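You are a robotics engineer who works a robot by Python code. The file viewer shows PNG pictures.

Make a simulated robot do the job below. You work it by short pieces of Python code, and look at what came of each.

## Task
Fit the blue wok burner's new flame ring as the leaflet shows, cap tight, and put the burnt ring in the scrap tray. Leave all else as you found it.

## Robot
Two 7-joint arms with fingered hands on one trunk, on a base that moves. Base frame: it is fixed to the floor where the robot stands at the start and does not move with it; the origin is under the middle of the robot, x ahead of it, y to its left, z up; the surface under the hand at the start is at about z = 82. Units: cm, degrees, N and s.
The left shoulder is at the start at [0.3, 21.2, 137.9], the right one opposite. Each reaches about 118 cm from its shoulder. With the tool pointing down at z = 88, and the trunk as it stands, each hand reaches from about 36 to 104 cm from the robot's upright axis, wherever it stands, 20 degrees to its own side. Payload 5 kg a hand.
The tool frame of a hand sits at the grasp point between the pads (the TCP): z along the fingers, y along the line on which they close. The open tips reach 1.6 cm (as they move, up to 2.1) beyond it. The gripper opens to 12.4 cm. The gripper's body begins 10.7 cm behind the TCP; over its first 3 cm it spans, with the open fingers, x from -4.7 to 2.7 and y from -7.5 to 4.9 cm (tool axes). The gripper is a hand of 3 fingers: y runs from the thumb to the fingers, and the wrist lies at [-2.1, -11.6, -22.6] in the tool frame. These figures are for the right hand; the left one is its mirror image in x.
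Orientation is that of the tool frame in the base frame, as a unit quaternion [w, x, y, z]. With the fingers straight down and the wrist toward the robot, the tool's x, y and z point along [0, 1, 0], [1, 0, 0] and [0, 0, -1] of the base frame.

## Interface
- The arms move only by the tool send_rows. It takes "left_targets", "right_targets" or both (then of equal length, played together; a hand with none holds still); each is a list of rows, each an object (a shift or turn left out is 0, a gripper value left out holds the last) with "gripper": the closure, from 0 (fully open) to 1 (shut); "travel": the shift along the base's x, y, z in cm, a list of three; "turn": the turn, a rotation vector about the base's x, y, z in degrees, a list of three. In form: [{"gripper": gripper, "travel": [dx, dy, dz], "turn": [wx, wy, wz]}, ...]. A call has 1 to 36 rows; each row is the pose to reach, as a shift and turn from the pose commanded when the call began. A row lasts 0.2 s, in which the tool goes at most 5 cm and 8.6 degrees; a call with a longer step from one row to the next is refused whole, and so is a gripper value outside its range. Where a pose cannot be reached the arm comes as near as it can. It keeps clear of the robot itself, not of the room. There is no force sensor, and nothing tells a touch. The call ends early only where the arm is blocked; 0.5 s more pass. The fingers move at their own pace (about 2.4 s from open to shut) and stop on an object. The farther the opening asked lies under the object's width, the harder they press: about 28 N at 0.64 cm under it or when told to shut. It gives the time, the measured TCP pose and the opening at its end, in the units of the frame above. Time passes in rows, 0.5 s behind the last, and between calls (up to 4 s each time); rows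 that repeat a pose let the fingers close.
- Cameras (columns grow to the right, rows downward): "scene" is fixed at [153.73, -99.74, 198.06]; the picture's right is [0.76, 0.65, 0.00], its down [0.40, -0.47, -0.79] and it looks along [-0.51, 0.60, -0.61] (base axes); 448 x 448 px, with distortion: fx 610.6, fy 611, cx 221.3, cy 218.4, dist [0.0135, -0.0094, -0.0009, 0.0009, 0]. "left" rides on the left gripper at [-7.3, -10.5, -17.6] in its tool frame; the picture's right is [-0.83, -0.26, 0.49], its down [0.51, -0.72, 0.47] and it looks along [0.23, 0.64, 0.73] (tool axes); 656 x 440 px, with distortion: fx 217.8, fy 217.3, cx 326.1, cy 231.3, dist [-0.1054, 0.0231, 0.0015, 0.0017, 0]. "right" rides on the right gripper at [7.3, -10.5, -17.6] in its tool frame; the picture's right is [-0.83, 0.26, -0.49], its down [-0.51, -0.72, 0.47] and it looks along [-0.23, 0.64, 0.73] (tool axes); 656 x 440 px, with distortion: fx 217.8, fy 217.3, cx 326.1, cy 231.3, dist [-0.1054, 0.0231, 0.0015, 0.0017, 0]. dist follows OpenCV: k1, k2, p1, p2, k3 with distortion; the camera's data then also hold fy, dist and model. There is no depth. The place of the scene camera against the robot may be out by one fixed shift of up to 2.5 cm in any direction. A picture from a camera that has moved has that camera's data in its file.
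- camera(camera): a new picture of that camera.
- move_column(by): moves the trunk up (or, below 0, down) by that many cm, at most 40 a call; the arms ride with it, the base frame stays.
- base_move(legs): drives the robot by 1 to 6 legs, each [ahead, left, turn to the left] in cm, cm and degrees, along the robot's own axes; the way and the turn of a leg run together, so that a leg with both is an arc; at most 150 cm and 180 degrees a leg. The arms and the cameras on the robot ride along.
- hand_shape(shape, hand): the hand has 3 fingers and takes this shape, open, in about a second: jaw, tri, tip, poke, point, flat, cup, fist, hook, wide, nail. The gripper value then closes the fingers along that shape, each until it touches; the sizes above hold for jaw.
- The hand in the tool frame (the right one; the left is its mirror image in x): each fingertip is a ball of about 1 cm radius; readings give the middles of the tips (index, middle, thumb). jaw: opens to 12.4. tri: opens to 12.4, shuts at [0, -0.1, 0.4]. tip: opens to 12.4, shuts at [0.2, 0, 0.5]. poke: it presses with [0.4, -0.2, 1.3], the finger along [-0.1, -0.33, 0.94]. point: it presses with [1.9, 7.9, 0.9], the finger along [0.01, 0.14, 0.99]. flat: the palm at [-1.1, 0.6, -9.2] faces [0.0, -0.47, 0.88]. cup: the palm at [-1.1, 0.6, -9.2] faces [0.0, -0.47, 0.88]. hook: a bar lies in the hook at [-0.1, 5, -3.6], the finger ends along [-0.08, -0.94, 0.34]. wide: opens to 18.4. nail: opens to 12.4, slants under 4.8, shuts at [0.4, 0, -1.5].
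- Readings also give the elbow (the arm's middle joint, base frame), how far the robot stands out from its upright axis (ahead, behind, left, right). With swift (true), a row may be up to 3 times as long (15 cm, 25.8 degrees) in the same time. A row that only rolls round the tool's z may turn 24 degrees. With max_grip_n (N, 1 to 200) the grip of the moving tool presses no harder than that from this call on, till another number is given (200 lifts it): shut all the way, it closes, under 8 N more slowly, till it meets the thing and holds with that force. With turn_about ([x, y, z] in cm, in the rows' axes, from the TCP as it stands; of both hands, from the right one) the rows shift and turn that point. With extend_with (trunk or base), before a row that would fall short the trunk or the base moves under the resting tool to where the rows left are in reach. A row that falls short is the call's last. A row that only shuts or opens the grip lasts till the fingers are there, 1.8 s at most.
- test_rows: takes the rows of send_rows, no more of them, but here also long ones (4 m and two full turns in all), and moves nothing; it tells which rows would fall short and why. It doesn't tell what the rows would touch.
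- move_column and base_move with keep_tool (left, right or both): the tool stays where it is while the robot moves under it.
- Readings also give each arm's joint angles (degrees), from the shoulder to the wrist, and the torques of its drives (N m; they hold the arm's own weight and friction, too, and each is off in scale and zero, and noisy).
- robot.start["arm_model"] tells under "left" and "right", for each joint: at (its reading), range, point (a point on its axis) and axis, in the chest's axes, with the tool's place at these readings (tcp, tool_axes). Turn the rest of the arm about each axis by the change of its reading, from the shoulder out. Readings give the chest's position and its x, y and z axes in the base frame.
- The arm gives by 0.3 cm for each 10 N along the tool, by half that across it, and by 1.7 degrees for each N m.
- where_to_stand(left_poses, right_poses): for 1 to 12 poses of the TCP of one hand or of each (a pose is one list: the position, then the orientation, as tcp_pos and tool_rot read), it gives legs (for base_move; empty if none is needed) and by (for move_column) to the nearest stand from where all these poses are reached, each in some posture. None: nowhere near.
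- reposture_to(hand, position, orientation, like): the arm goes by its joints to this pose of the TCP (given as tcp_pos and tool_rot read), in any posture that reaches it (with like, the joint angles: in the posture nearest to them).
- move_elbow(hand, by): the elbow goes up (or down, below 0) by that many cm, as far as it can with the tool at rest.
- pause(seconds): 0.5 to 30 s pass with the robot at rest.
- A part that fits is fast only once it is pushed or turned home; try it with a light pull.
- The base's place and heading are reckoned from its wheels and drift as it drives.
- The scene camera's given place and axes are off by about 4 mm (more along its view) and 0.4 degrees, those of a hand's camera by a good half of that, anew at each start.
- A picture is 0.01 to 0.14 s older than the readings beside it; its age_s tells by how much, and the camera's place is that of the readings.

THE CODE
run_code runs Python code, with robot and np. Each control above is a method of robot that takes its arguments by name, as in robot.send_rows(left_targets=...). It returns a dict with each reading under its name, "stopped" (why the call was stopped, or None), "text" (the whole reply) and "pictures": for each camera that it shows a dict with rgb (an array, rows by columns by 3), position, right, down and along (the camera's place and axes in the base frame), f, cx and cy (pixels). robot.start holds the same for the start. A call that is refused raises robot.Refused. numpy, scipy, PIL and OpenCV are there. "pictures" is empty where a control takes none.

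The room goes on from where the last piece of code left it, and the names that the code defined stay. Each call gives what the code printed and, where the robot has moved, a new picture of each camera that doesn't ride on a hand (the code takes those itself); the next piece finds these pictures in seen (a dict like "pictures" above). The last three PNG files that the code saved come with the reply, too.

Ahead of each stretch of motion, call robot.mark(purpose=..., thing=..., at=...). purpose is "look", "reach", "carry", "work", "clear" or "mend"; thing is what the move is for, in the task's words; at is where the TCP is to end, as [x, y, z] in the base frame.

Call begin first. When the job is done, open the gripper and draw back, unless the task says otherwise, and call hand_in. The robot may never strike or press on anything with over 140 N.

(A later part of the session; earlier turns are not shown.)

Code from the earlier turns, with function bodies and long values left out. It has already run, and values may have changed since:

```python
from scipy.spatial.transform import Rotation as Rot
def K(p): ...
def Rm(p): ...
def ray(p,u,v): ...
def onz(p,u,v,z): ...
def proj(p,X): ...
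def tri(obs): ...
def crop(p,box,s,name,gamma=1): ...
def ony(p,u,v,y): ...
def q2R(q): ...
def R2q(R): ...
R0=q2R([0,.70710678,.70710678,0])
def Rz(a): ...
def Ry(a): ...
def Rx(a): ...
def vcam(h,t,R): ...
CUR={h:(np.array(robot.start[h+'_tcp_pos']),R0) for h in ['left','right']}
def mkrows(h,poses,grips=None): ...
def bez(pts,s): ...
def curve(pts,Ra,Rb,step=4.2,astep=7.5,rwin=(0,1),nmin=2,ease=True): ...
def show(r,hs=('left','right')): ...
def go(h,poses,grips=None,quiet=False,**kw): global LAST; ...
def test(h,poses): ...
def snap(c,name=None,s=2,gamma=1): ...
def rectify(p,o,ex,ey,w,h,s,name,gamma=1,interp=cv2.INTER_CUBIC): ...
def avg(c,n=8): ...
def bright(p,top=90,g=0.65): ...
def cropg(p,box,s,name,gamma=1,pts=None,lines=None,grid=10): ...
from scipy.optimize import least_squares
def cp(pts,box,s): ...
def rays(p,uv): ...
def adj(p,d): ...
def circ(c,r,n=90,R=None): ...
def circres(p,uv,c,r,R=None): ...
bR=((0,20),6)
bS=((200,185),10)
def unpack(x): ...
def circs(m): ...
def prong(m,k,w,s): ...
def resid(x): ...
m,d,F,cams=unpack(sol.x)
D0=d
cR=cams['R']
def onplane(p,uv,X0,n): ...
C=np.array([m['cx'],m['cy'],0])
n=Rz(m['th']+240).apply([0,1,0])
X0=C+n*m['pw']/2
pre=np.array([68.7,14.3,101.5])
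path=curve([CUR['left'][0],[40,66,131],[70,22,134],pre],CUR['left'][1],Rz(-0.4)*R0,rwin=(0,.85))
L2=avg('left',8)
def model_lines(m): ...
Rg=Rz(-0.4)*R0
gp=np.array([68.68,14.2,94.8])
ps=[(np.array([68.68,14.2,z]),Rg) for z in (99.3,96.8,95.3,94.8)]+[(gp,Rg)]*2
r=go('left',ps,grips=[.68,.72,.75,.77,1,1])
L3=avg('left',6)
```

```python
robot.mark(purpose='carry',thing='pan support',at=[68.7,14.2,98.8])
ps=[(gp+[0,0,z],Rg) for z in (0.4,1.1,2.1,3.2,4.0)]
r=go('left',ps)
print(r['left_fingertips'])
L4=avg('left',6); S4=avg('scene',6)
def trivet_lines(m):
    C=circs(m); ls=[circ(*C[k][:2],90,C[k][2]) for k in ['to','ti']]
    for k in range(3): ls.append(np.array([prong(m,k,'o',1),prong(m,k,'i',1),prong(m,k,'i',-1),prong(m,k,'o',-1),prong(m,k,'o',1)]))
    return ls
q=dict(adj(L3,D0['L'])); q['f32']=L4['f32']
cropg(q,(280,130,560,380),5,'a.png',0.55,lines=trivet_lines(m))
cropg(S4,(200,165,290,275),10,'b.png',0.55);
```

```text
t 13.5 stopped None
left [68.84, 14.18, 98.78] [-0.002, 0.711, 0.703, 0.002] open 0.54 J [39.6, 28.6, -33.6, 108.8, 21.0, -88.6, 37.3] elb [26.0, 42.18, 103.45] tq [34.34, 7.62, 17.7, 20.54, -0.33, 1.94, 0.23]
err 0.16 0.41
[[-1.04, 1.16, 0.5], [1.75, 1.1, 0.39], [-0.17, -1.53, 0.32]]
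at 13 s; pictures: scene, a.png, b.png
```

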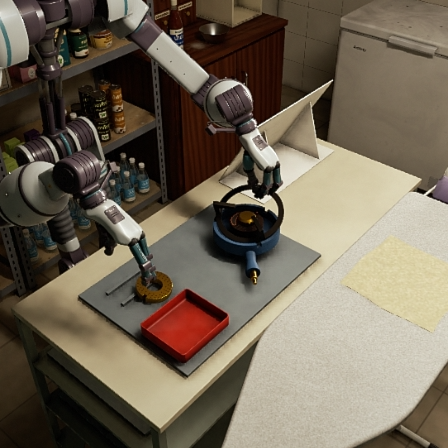

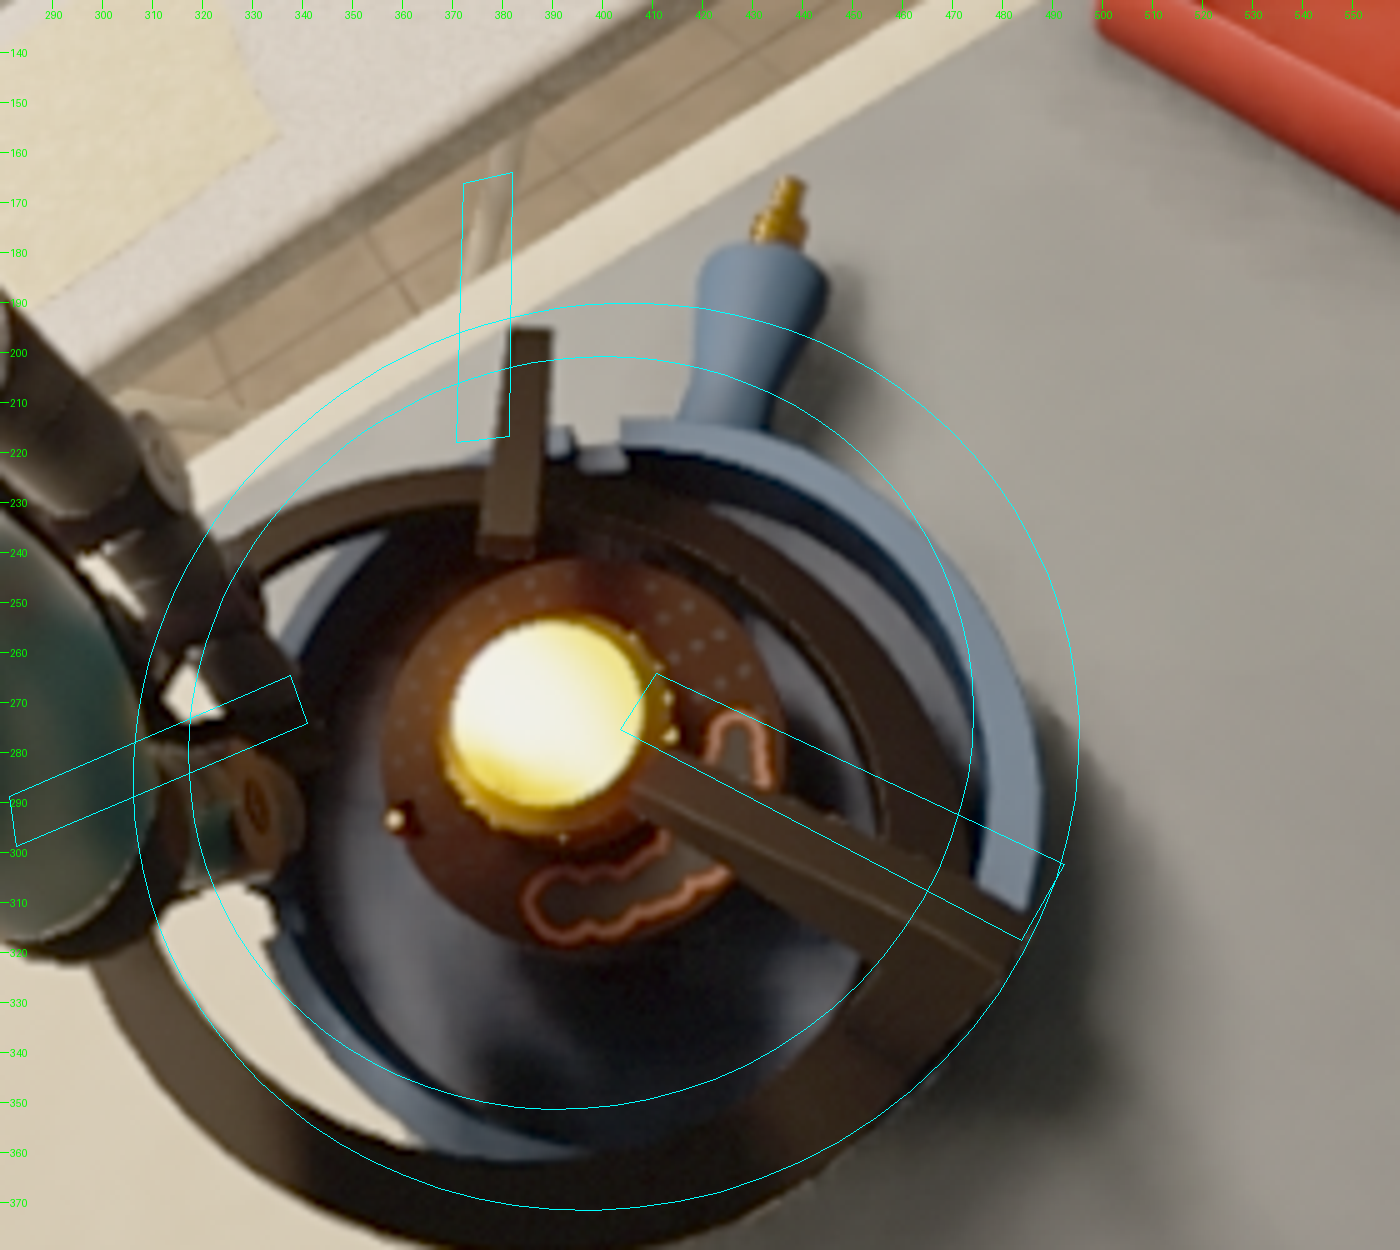

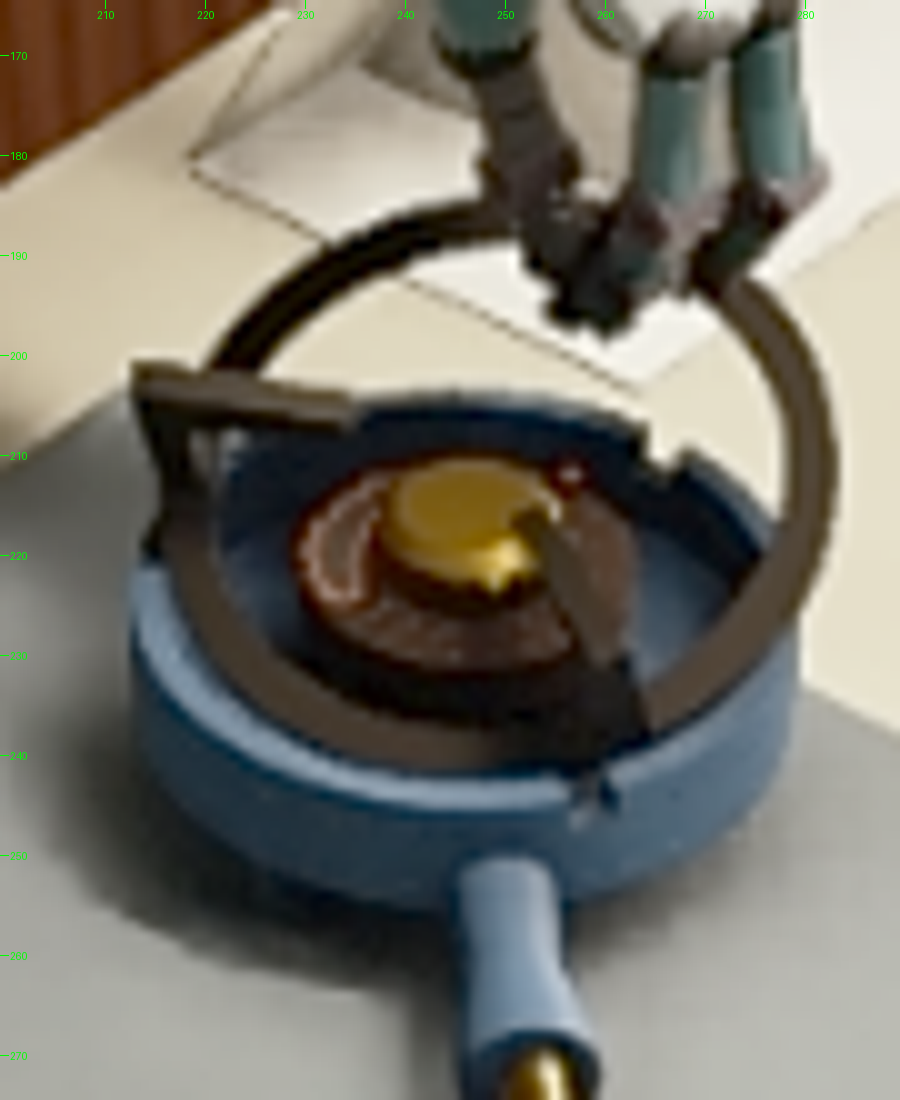

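```python
def tpose_fit(obsC,obsP,x0=np.zeros(6)):
    c0=np.array([m['cx'],m['cy'],m['zt']])
    def rs(x):
        R=Rot.from_rotvec(x[3:],degrees=True); c=c0+x[:3]; r=[]
        for p,n,uv in obsC: r+=list(circres(p,uv,c,m['Ro'] if n=='to' else m['Ri'],R))
        for p,a,uv in obsP: r+=list(proj(p,c+R.apply(prong(m,*a)-c0))[0]-uv[0])
        return np.array(r)
    s=least_squares(rs,x0,loss='soft_l1',f_scale=0.7); print('pose',s.x,'rms',np.sqrt(np.mean(s.fun**2))); return s.x
def tlines(x):
    c0=np.array([m['cx'],m['cy'],m['zt']]);R=Rot.from_rotvec(x[3:],degrees=True)
    return [c0+x[:3]+R.apply(l-c0) for l in trivet_lines(m)]
a4=adj(L4,D0['L']); s4=adj(S4,D0['S']); b1=((280,130),5); b2=((200,165),10)
x4=tpose_fit([(a4,'to',cp([(250,535),(350,485),(480,462),(700,505),(800,570),(900,690),(970,820),(950,1030),(850,1150),(700,1230),(300,1200),(170,1100),(95,970)],*b1)),
(a4,'ti',cp([(270,580),(380,525),(470,503),(800,630),(870,760),(885,830),(430,1145),(280,1075),(160,930)],*b1)),
(s4,'to',cp([(400,200),(300,245),(215,350),(800,350),(838,470),(800,610),(700,715),(450,773),(300,735)],*b2))],
[(a4,(0,'o',1),cp([(510,326)],*b1)),(a4,(0,'o',-1),cp([(553,327)],*b1)),(a4,(0,'i',1),cp([(477,535)],*b1)),(a4,(0,'i',-1),cp([(535,537)],*b1)),
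(a4,(2,'o',1),cp([(1030,915)],*b1)),(a4,(2,'o',-1),cp([(1003,975)],*b1)),(s4,(2,'o',-1),cp([(137,363)],*b2)),(s4,(2,'o',1),cp([(132,385)],*b2)),(s4,(0,'o',-1),cp([(585,665)],*b2)),(s4,(0,'o',1),cp([(628,657)],*b2))],np.array([0,1,2,18,0,0.]))
R=Rot.from_rotvec(x4[3:],degrees=True); c0=np.array([m['cx'],m['cy'],m['zt']])
for a in range(-180,180,30):
    X=c0+x4[:3]+R.apply(Rz(a).apply([9.84,0,-0.6])); print(a,X,np.hypot(*(X-c0)[:2]).round(2))
print('grip pt',c0+x4[:3]+R.apply(np.array([68.7,14.2,94.25])-c0))
cropg(a4,(280,150,540,400),5,'a.png',0.5,lines=tlines(x4))
cropg(avg('right',6),(0,20,220,220),6,'b.png',0.5);
```

```text
pose [-0.5   1.71  1.99 21.75  6.03  0.67] rms 0.8291416750565126
-180 [58.32 10.52 93.24] 10.48
-150 [59.59  5.99 91.28] 9.54
-120 [63.14  2.76 89.59] 8.26
-90 [68.02  1.69 88.61] 7.24
-60 [72.93  3.07 88.6 ] 7.22
-30 [76.54  6.52 89.57] 8.22
0 [77.89 11.13 91.26] 9.49
30 [76.62 15.66 93.22] 10.44
60 [73.07 18.9  94.92] 10.92
90 [68.18 19.97 95.9 ] 11.08
120 [63.28 18.59 95.9 ] 11.09
150 [59.67 15.13 94.93] 10.95
grip pt [68.6  14.26 97.94]
at 13 s; pictures: a.png, b.png
```

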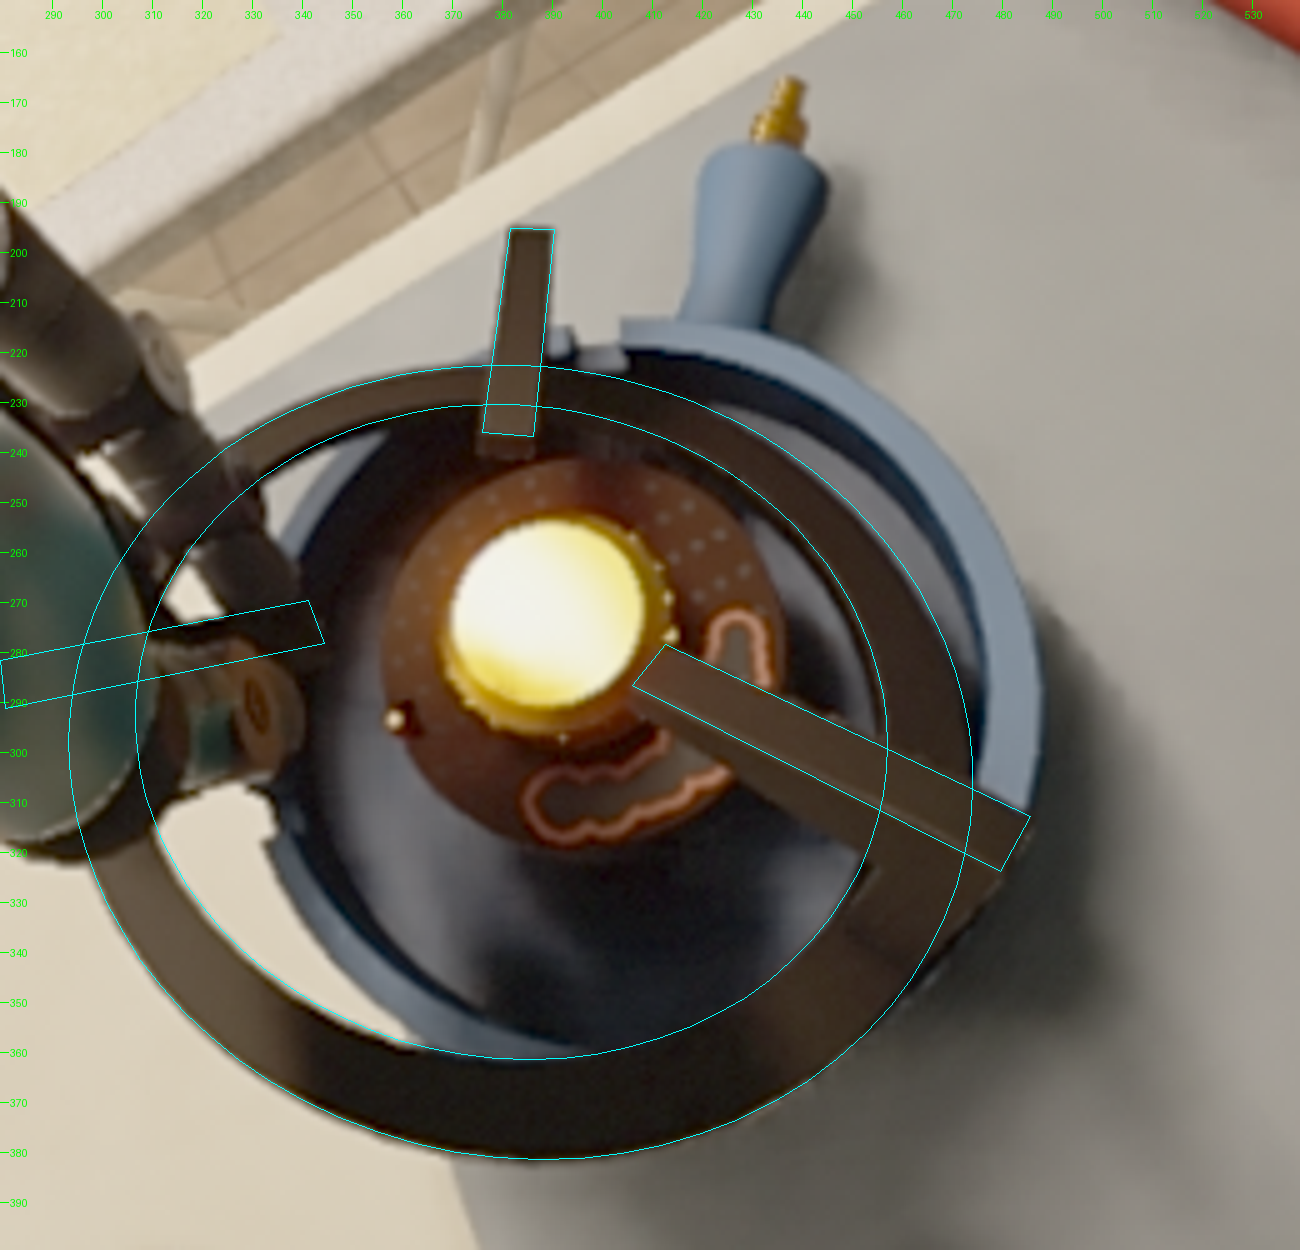

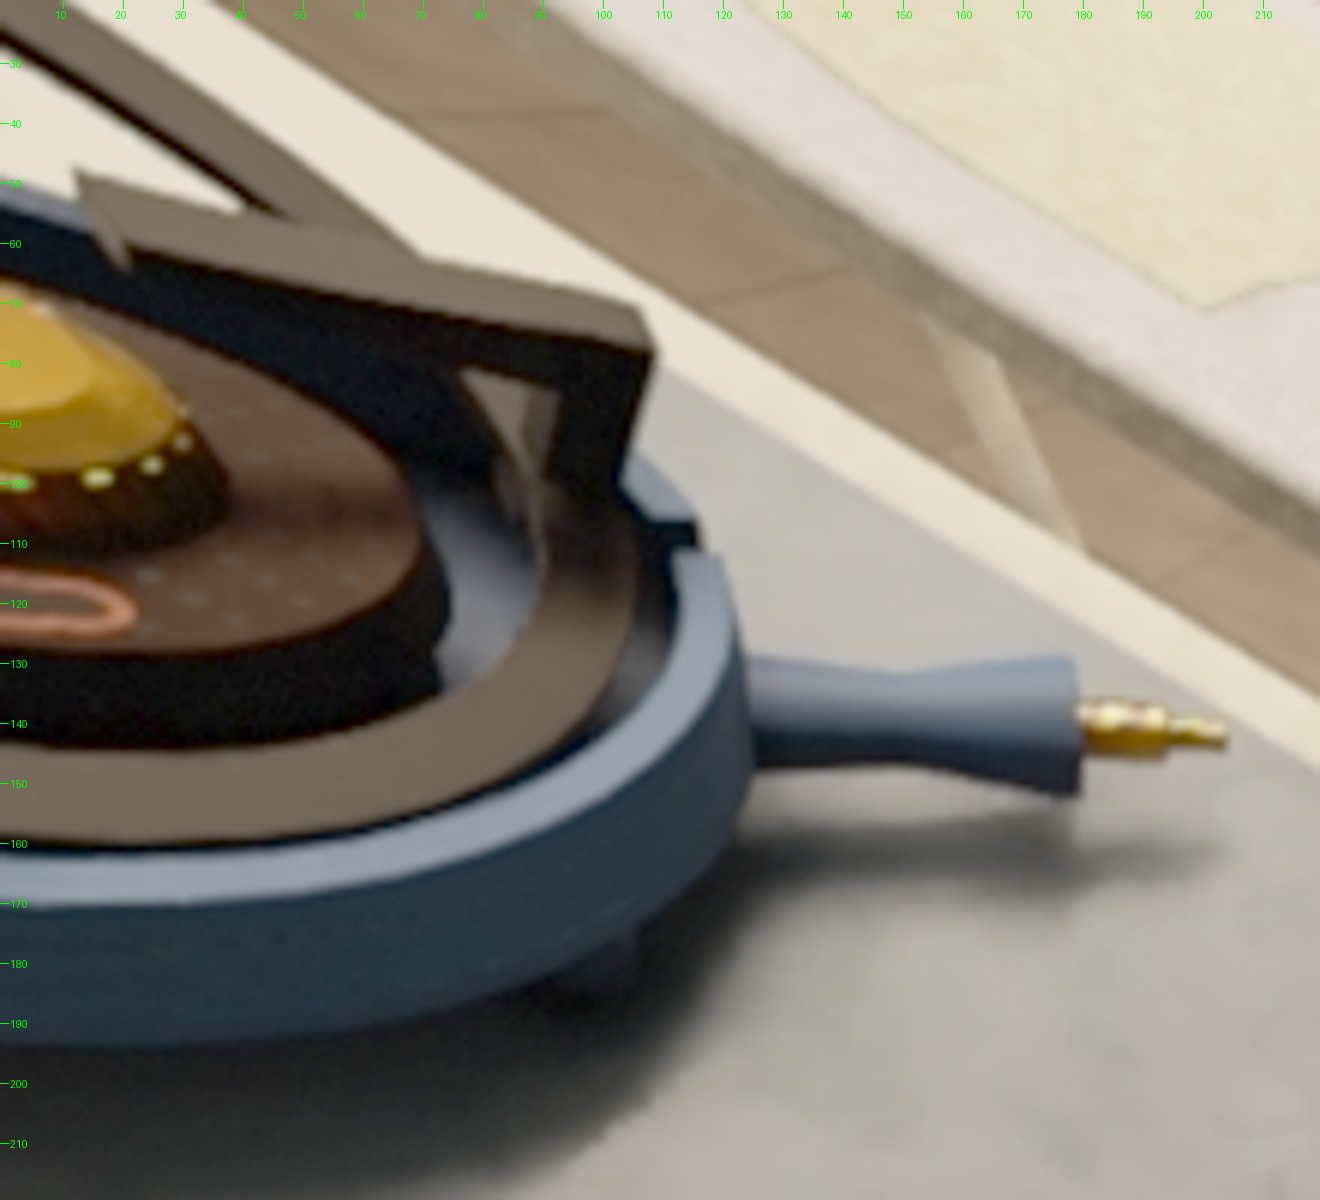

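```python
robot.mark(purpose='mend',thing='pan support',at=[68.4,16.6,95.5])
PC=np.array([60.2,6.3,90.2]);ax=np.array([17.2,1.9,0]);ax/=np.linalg.norm(ax)
g0=np.array([68.6,14.26,97.94]); t0=CUR['left'][0].copy()
ps=[]
for a in (2,5.5,9.5,13.5,17,20,21.5):
    g=PC+Rot.from_rotvec(-a*ax,degrees=True).apply(g0-PC); ps.append((t0+g-g0,Rg))
print(ps[-1][0])
r=go('left',ps); print(r['left_fingertips'])
L5=avg('left',6); S5=avg('scene',6); R5=avg('right',6)
Rq=Rot.from_rotvec(-21.5*ax,degrees=True); c=PC+Rq.apply(c0+x4[:3]-PC); xg=np.r_[c-c0,(Rq*Rot.from_rotvec(x4[3:],degrees=True)).as_rotvec(degrees=True)]; print(xg)
a5=adj(L5,D0['L'])
cropg(a5,(280,150,540,400),5,'a.png',0.5,lines=tlines(xg))
cropg(adj(R5,D0['R']),(0,20,220,220),6,'b.png',0.5,lines=tlines(xg))
cropg(adj(S5,D0['S']),(200,165,290,275),10,'c.png',0.55);
```

```text
[68.42 16.54 95.7 ]
t 15.3 stopped None
left [68.47, 16.46, 95.79] [0.005, 0.709, 0.705, -0.002] open 0.5 J [36.5, 31.0, -32.7, 108.1, 21.8, -83.9, 37.0] elb [23.79, 44.32, 102.79] tq [29.45, 12.52, 14.37, 18.39, -0.39, 1.14, -0.1]
err 0.13 0.62
[[-1.04, 1.16, 0.5], [1.66, 1.11, 0.46], [-0.05, -1.5, 0.38]]
[-0.58  2.42  0.56  0.39  3.71 -0.01]
at 15 s; pictures: scene, a.png, b.png, c.png
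```

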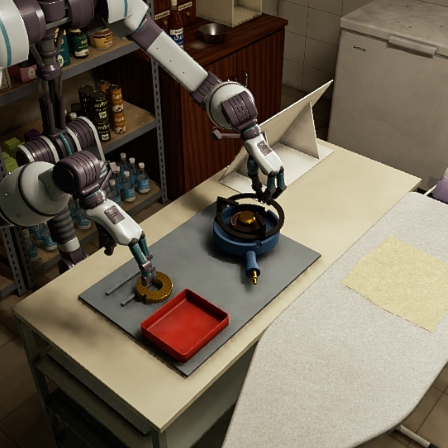

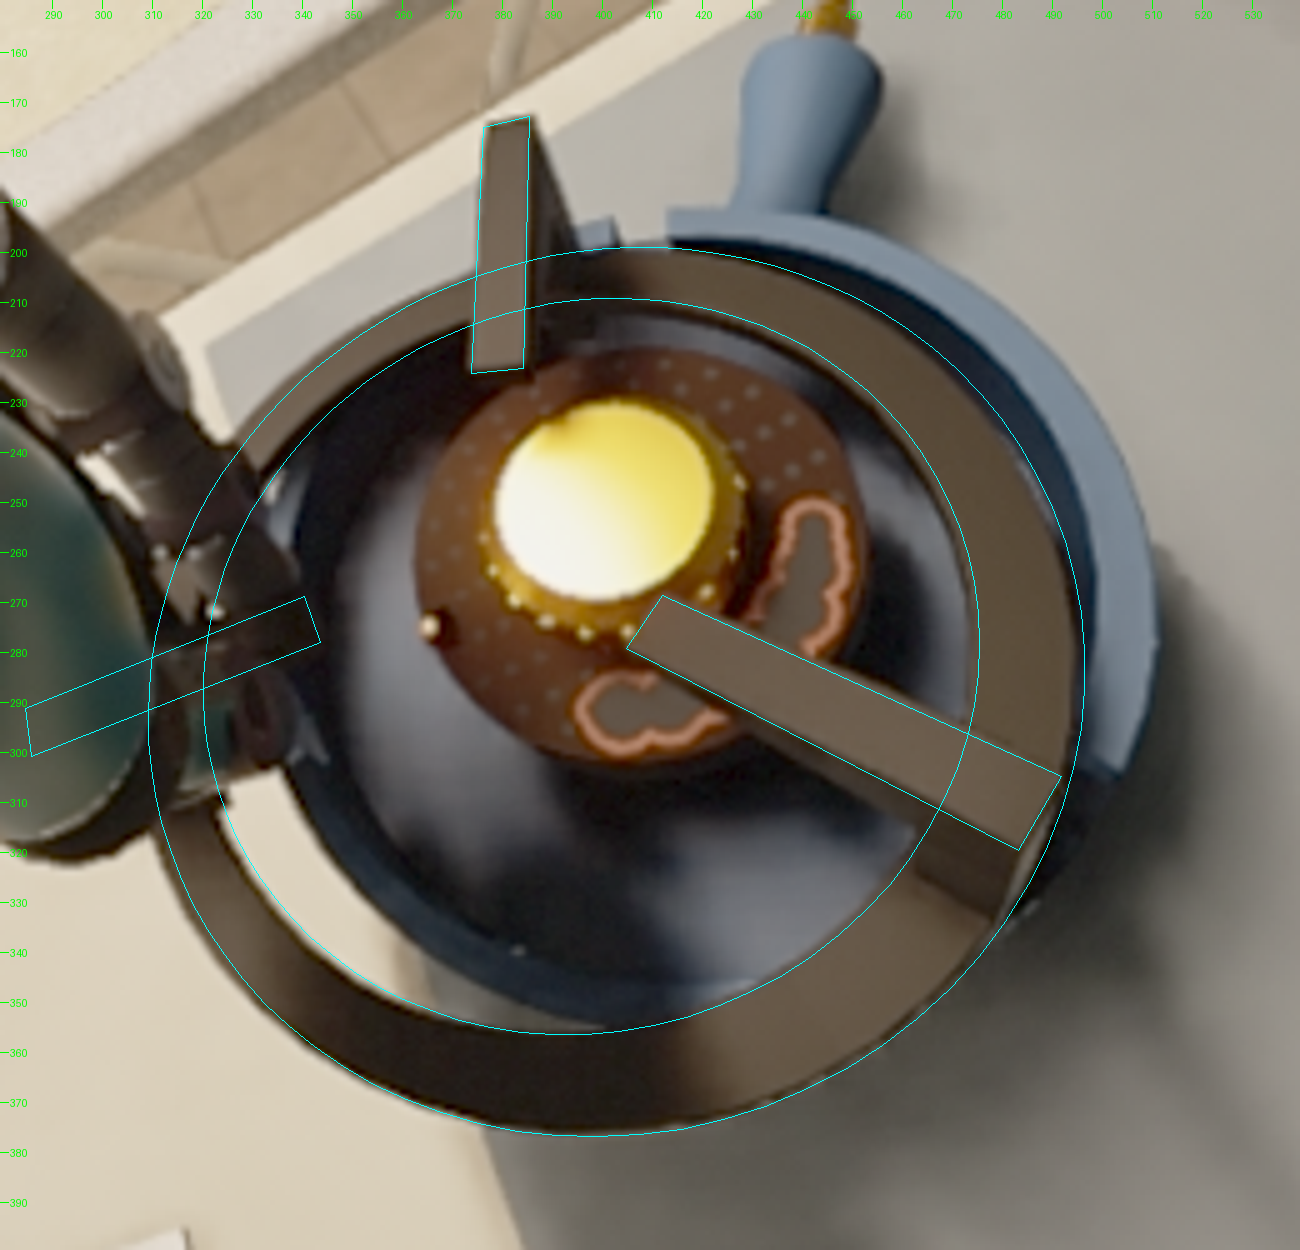

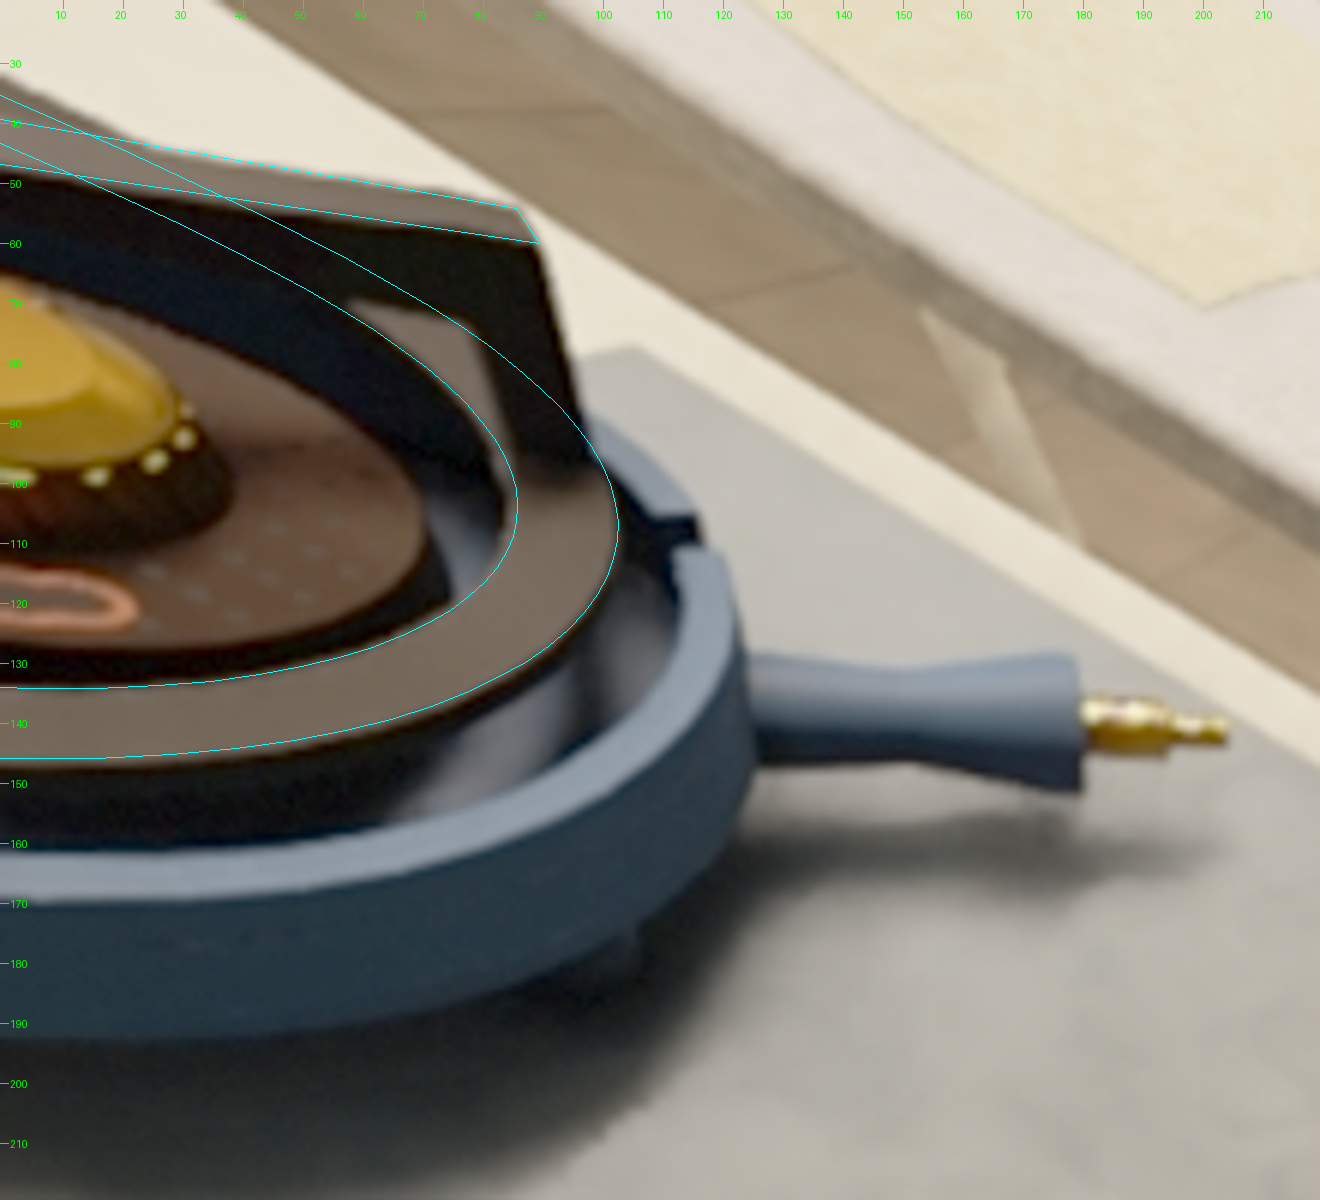

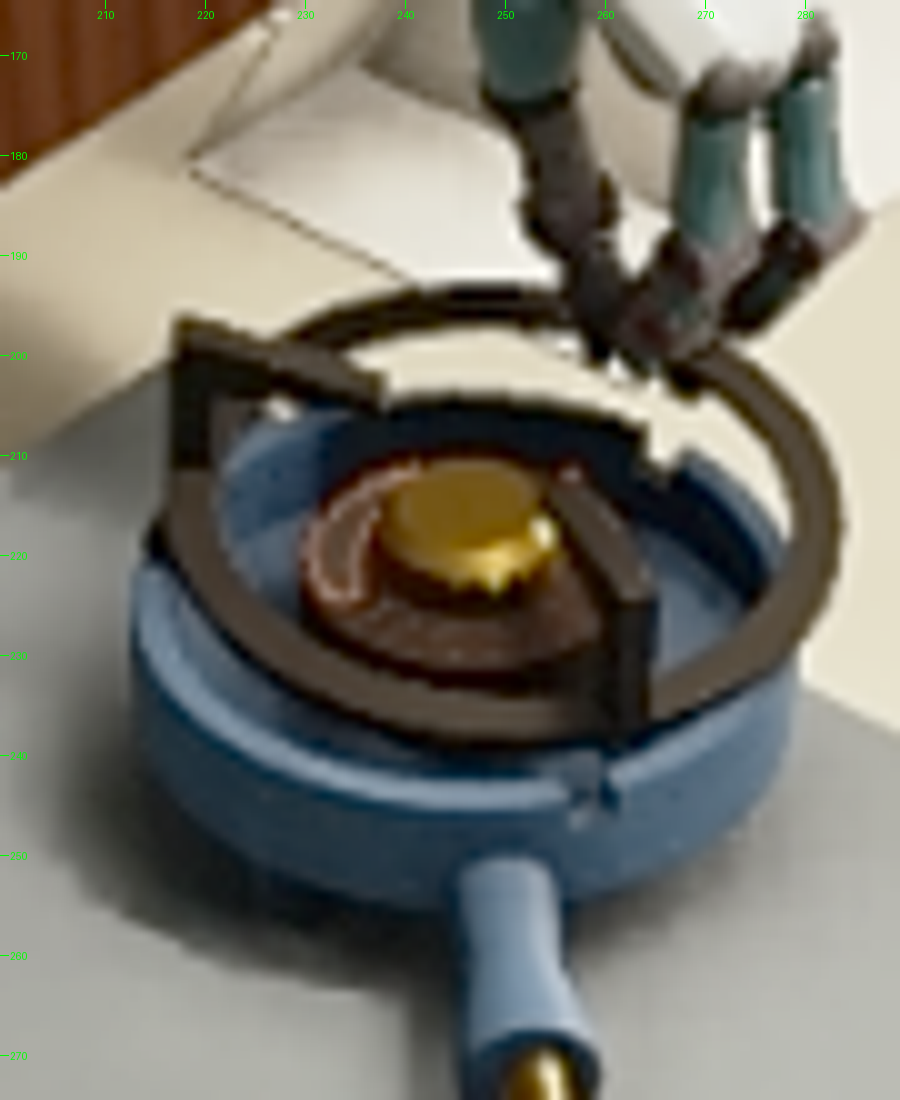

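```python
def T2W(x,P_):
    R=Rot.from_rotvec(x[3:],degrees=True); return c0+x[:3]+R.apply(np.array(P_)-c0)
Rt=Rot.from_rotvec(xg[3:],degrees=True)
thA=m['th']
ballA=np.array([m['cx'],m['cy'],0])+Rz(thA).apply([7.4,0,94.45])
RA=Rt*Rz(thA+90)*Rx(15)*R0
print(RA.as_matrix().T)
tA=T2W(xg,ballA)-RA.apply([0,0,0.42]); print(tA)
preA=tA-RA.apply([0,0,5.0])
pathR=curve([CUR['right'][0],[70,-18,106],preA-RA.apply([0,0,6]),preA],R0,RA,rwin=(0,.8))
print(len(pathR)); test('right',pathR+[(tA,RA)])
for t,R in pathR: print(t,t+R.apply([7.3,-10.5,-17.6]),t+R.apply([3,5,-9]))
print('left cam',L5['position'])
```

```text
[[-0.81  0.49  0.32]
 [ 0.51  0.86 -0.03]
 [-0.29  0.14 -0.95]]
[74.81  7.49 94.97]
12
every row is in reach
right fingertips at the last pose, as now bent (base frame): [[77.6, 14.1, 94.7], [79.7, 13.0, 93.8], [71.2, 1.3, 95.0]]
[ 64.64 -29.58 100.67] [ 53.92 -23.26 118.52] [ 69.55 -26.41 109.67]
[ 66.09 -26.21 101.81] [ 55.12 -21.72 120.06] [ 70.81 -22.77 110.8 ]
[ 67.49 -22.76 102.69] [ 56.51 -20.12 121.29] [ 71.99 -19.07 111.7 ]
[ 68.86 -19.24 103.36] [ 58.09 -18.46 122.25] [ 73.11 -15.32 112.39]
[ 70.18 -15.68 103.84] [ 59.84 -16.72 122.95] [ 74.17 -11.56 112.9 ]
[ 71.47 -12.08 104.13] [ 61.76 -14.89 123.4 ] [ 75.16  -7.8  113.25]
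[ 72.7   -8.45 104.23] [ 63.84 -12.95 123.59] [ 76.09  -4.05 113.41]
[ 73.87  -4.8  104.13] [ 66.05 -10.88 123.49] [ 76.94  -0.32 113.37]
[ 74.96  -1.15 103.75] [ 68.35  -8.67 123.06] [ 77.71   3.38 113.07]
[ 75.92   2.54 102.95] [ 69.69  -5.38 122.23] [ 78.58   7.07 112.3 ]
[ 76.47   5.96 101.2 ] [ 70.23  -1.96 120.48] [ 79.12  10.5  110.55]
[76.23  6.8  99.71] [ 70.    -1.12 118.99] [ 78.88  11.34 109.06]
left cam [ 57.9    9.47 113.47]
at 15 s; pictures: scene
```

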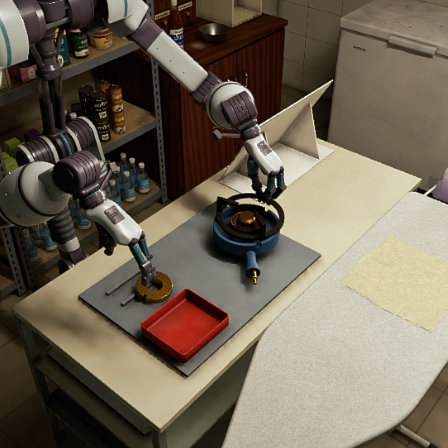

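```python
robot.mark(purpose='reach',thing='pan support',at=[float(v) for v in tA])
r=go('right',pathR,grips=list(np.minimum(0.75,np.linspace(0.09,1.0,len(pathR)))))
print(r['right_fingertips']); show(r,['left'])
R6=avg('right',6); L6=avg('left',4)
cropg(adj(R6,D0['R']),(90,150,380,400),5,'a.png',0.5,lines=tlines(xg))
cropg(adj(L6,D0['L']),(250,50,560,400),4,'b.png',0.5,lines=tlines(xg));
```

```text
t 18.2 stopped None
right [76.44, 6.79, 99.79] [-0.158, 0.26, 0.952, 0.029] open 2.81 J [58.0, 6.6, -31.7, 64.8, 61.7, -84.6, -23.2] elb [39.45, -24.88, 110.44] tq [44.04, -2.33, 7.0, 11.91, 1.2, 0.81, -0.26]
err 0.22 0.09
[[0.78, 2.55, 0.5], [-1.54, 2.48, 0.55], [0.0, -2.6, 0.4]]
t 18.2 stopped None
left [68.46, 16.47, 95.79] [0.003, 0.709, 0.705, -0.002] open 0.59 J [36.6, 31.0, -32.7, 108.2, 21.7, -84.1, 37.0] elb [23.79, 44.32, 102.79] tq [29.08, 11.39, 14.6, 18.96, -0.44, 1.52, 0.14]
at 18 s; pictures: scene, a.png, b.png
```

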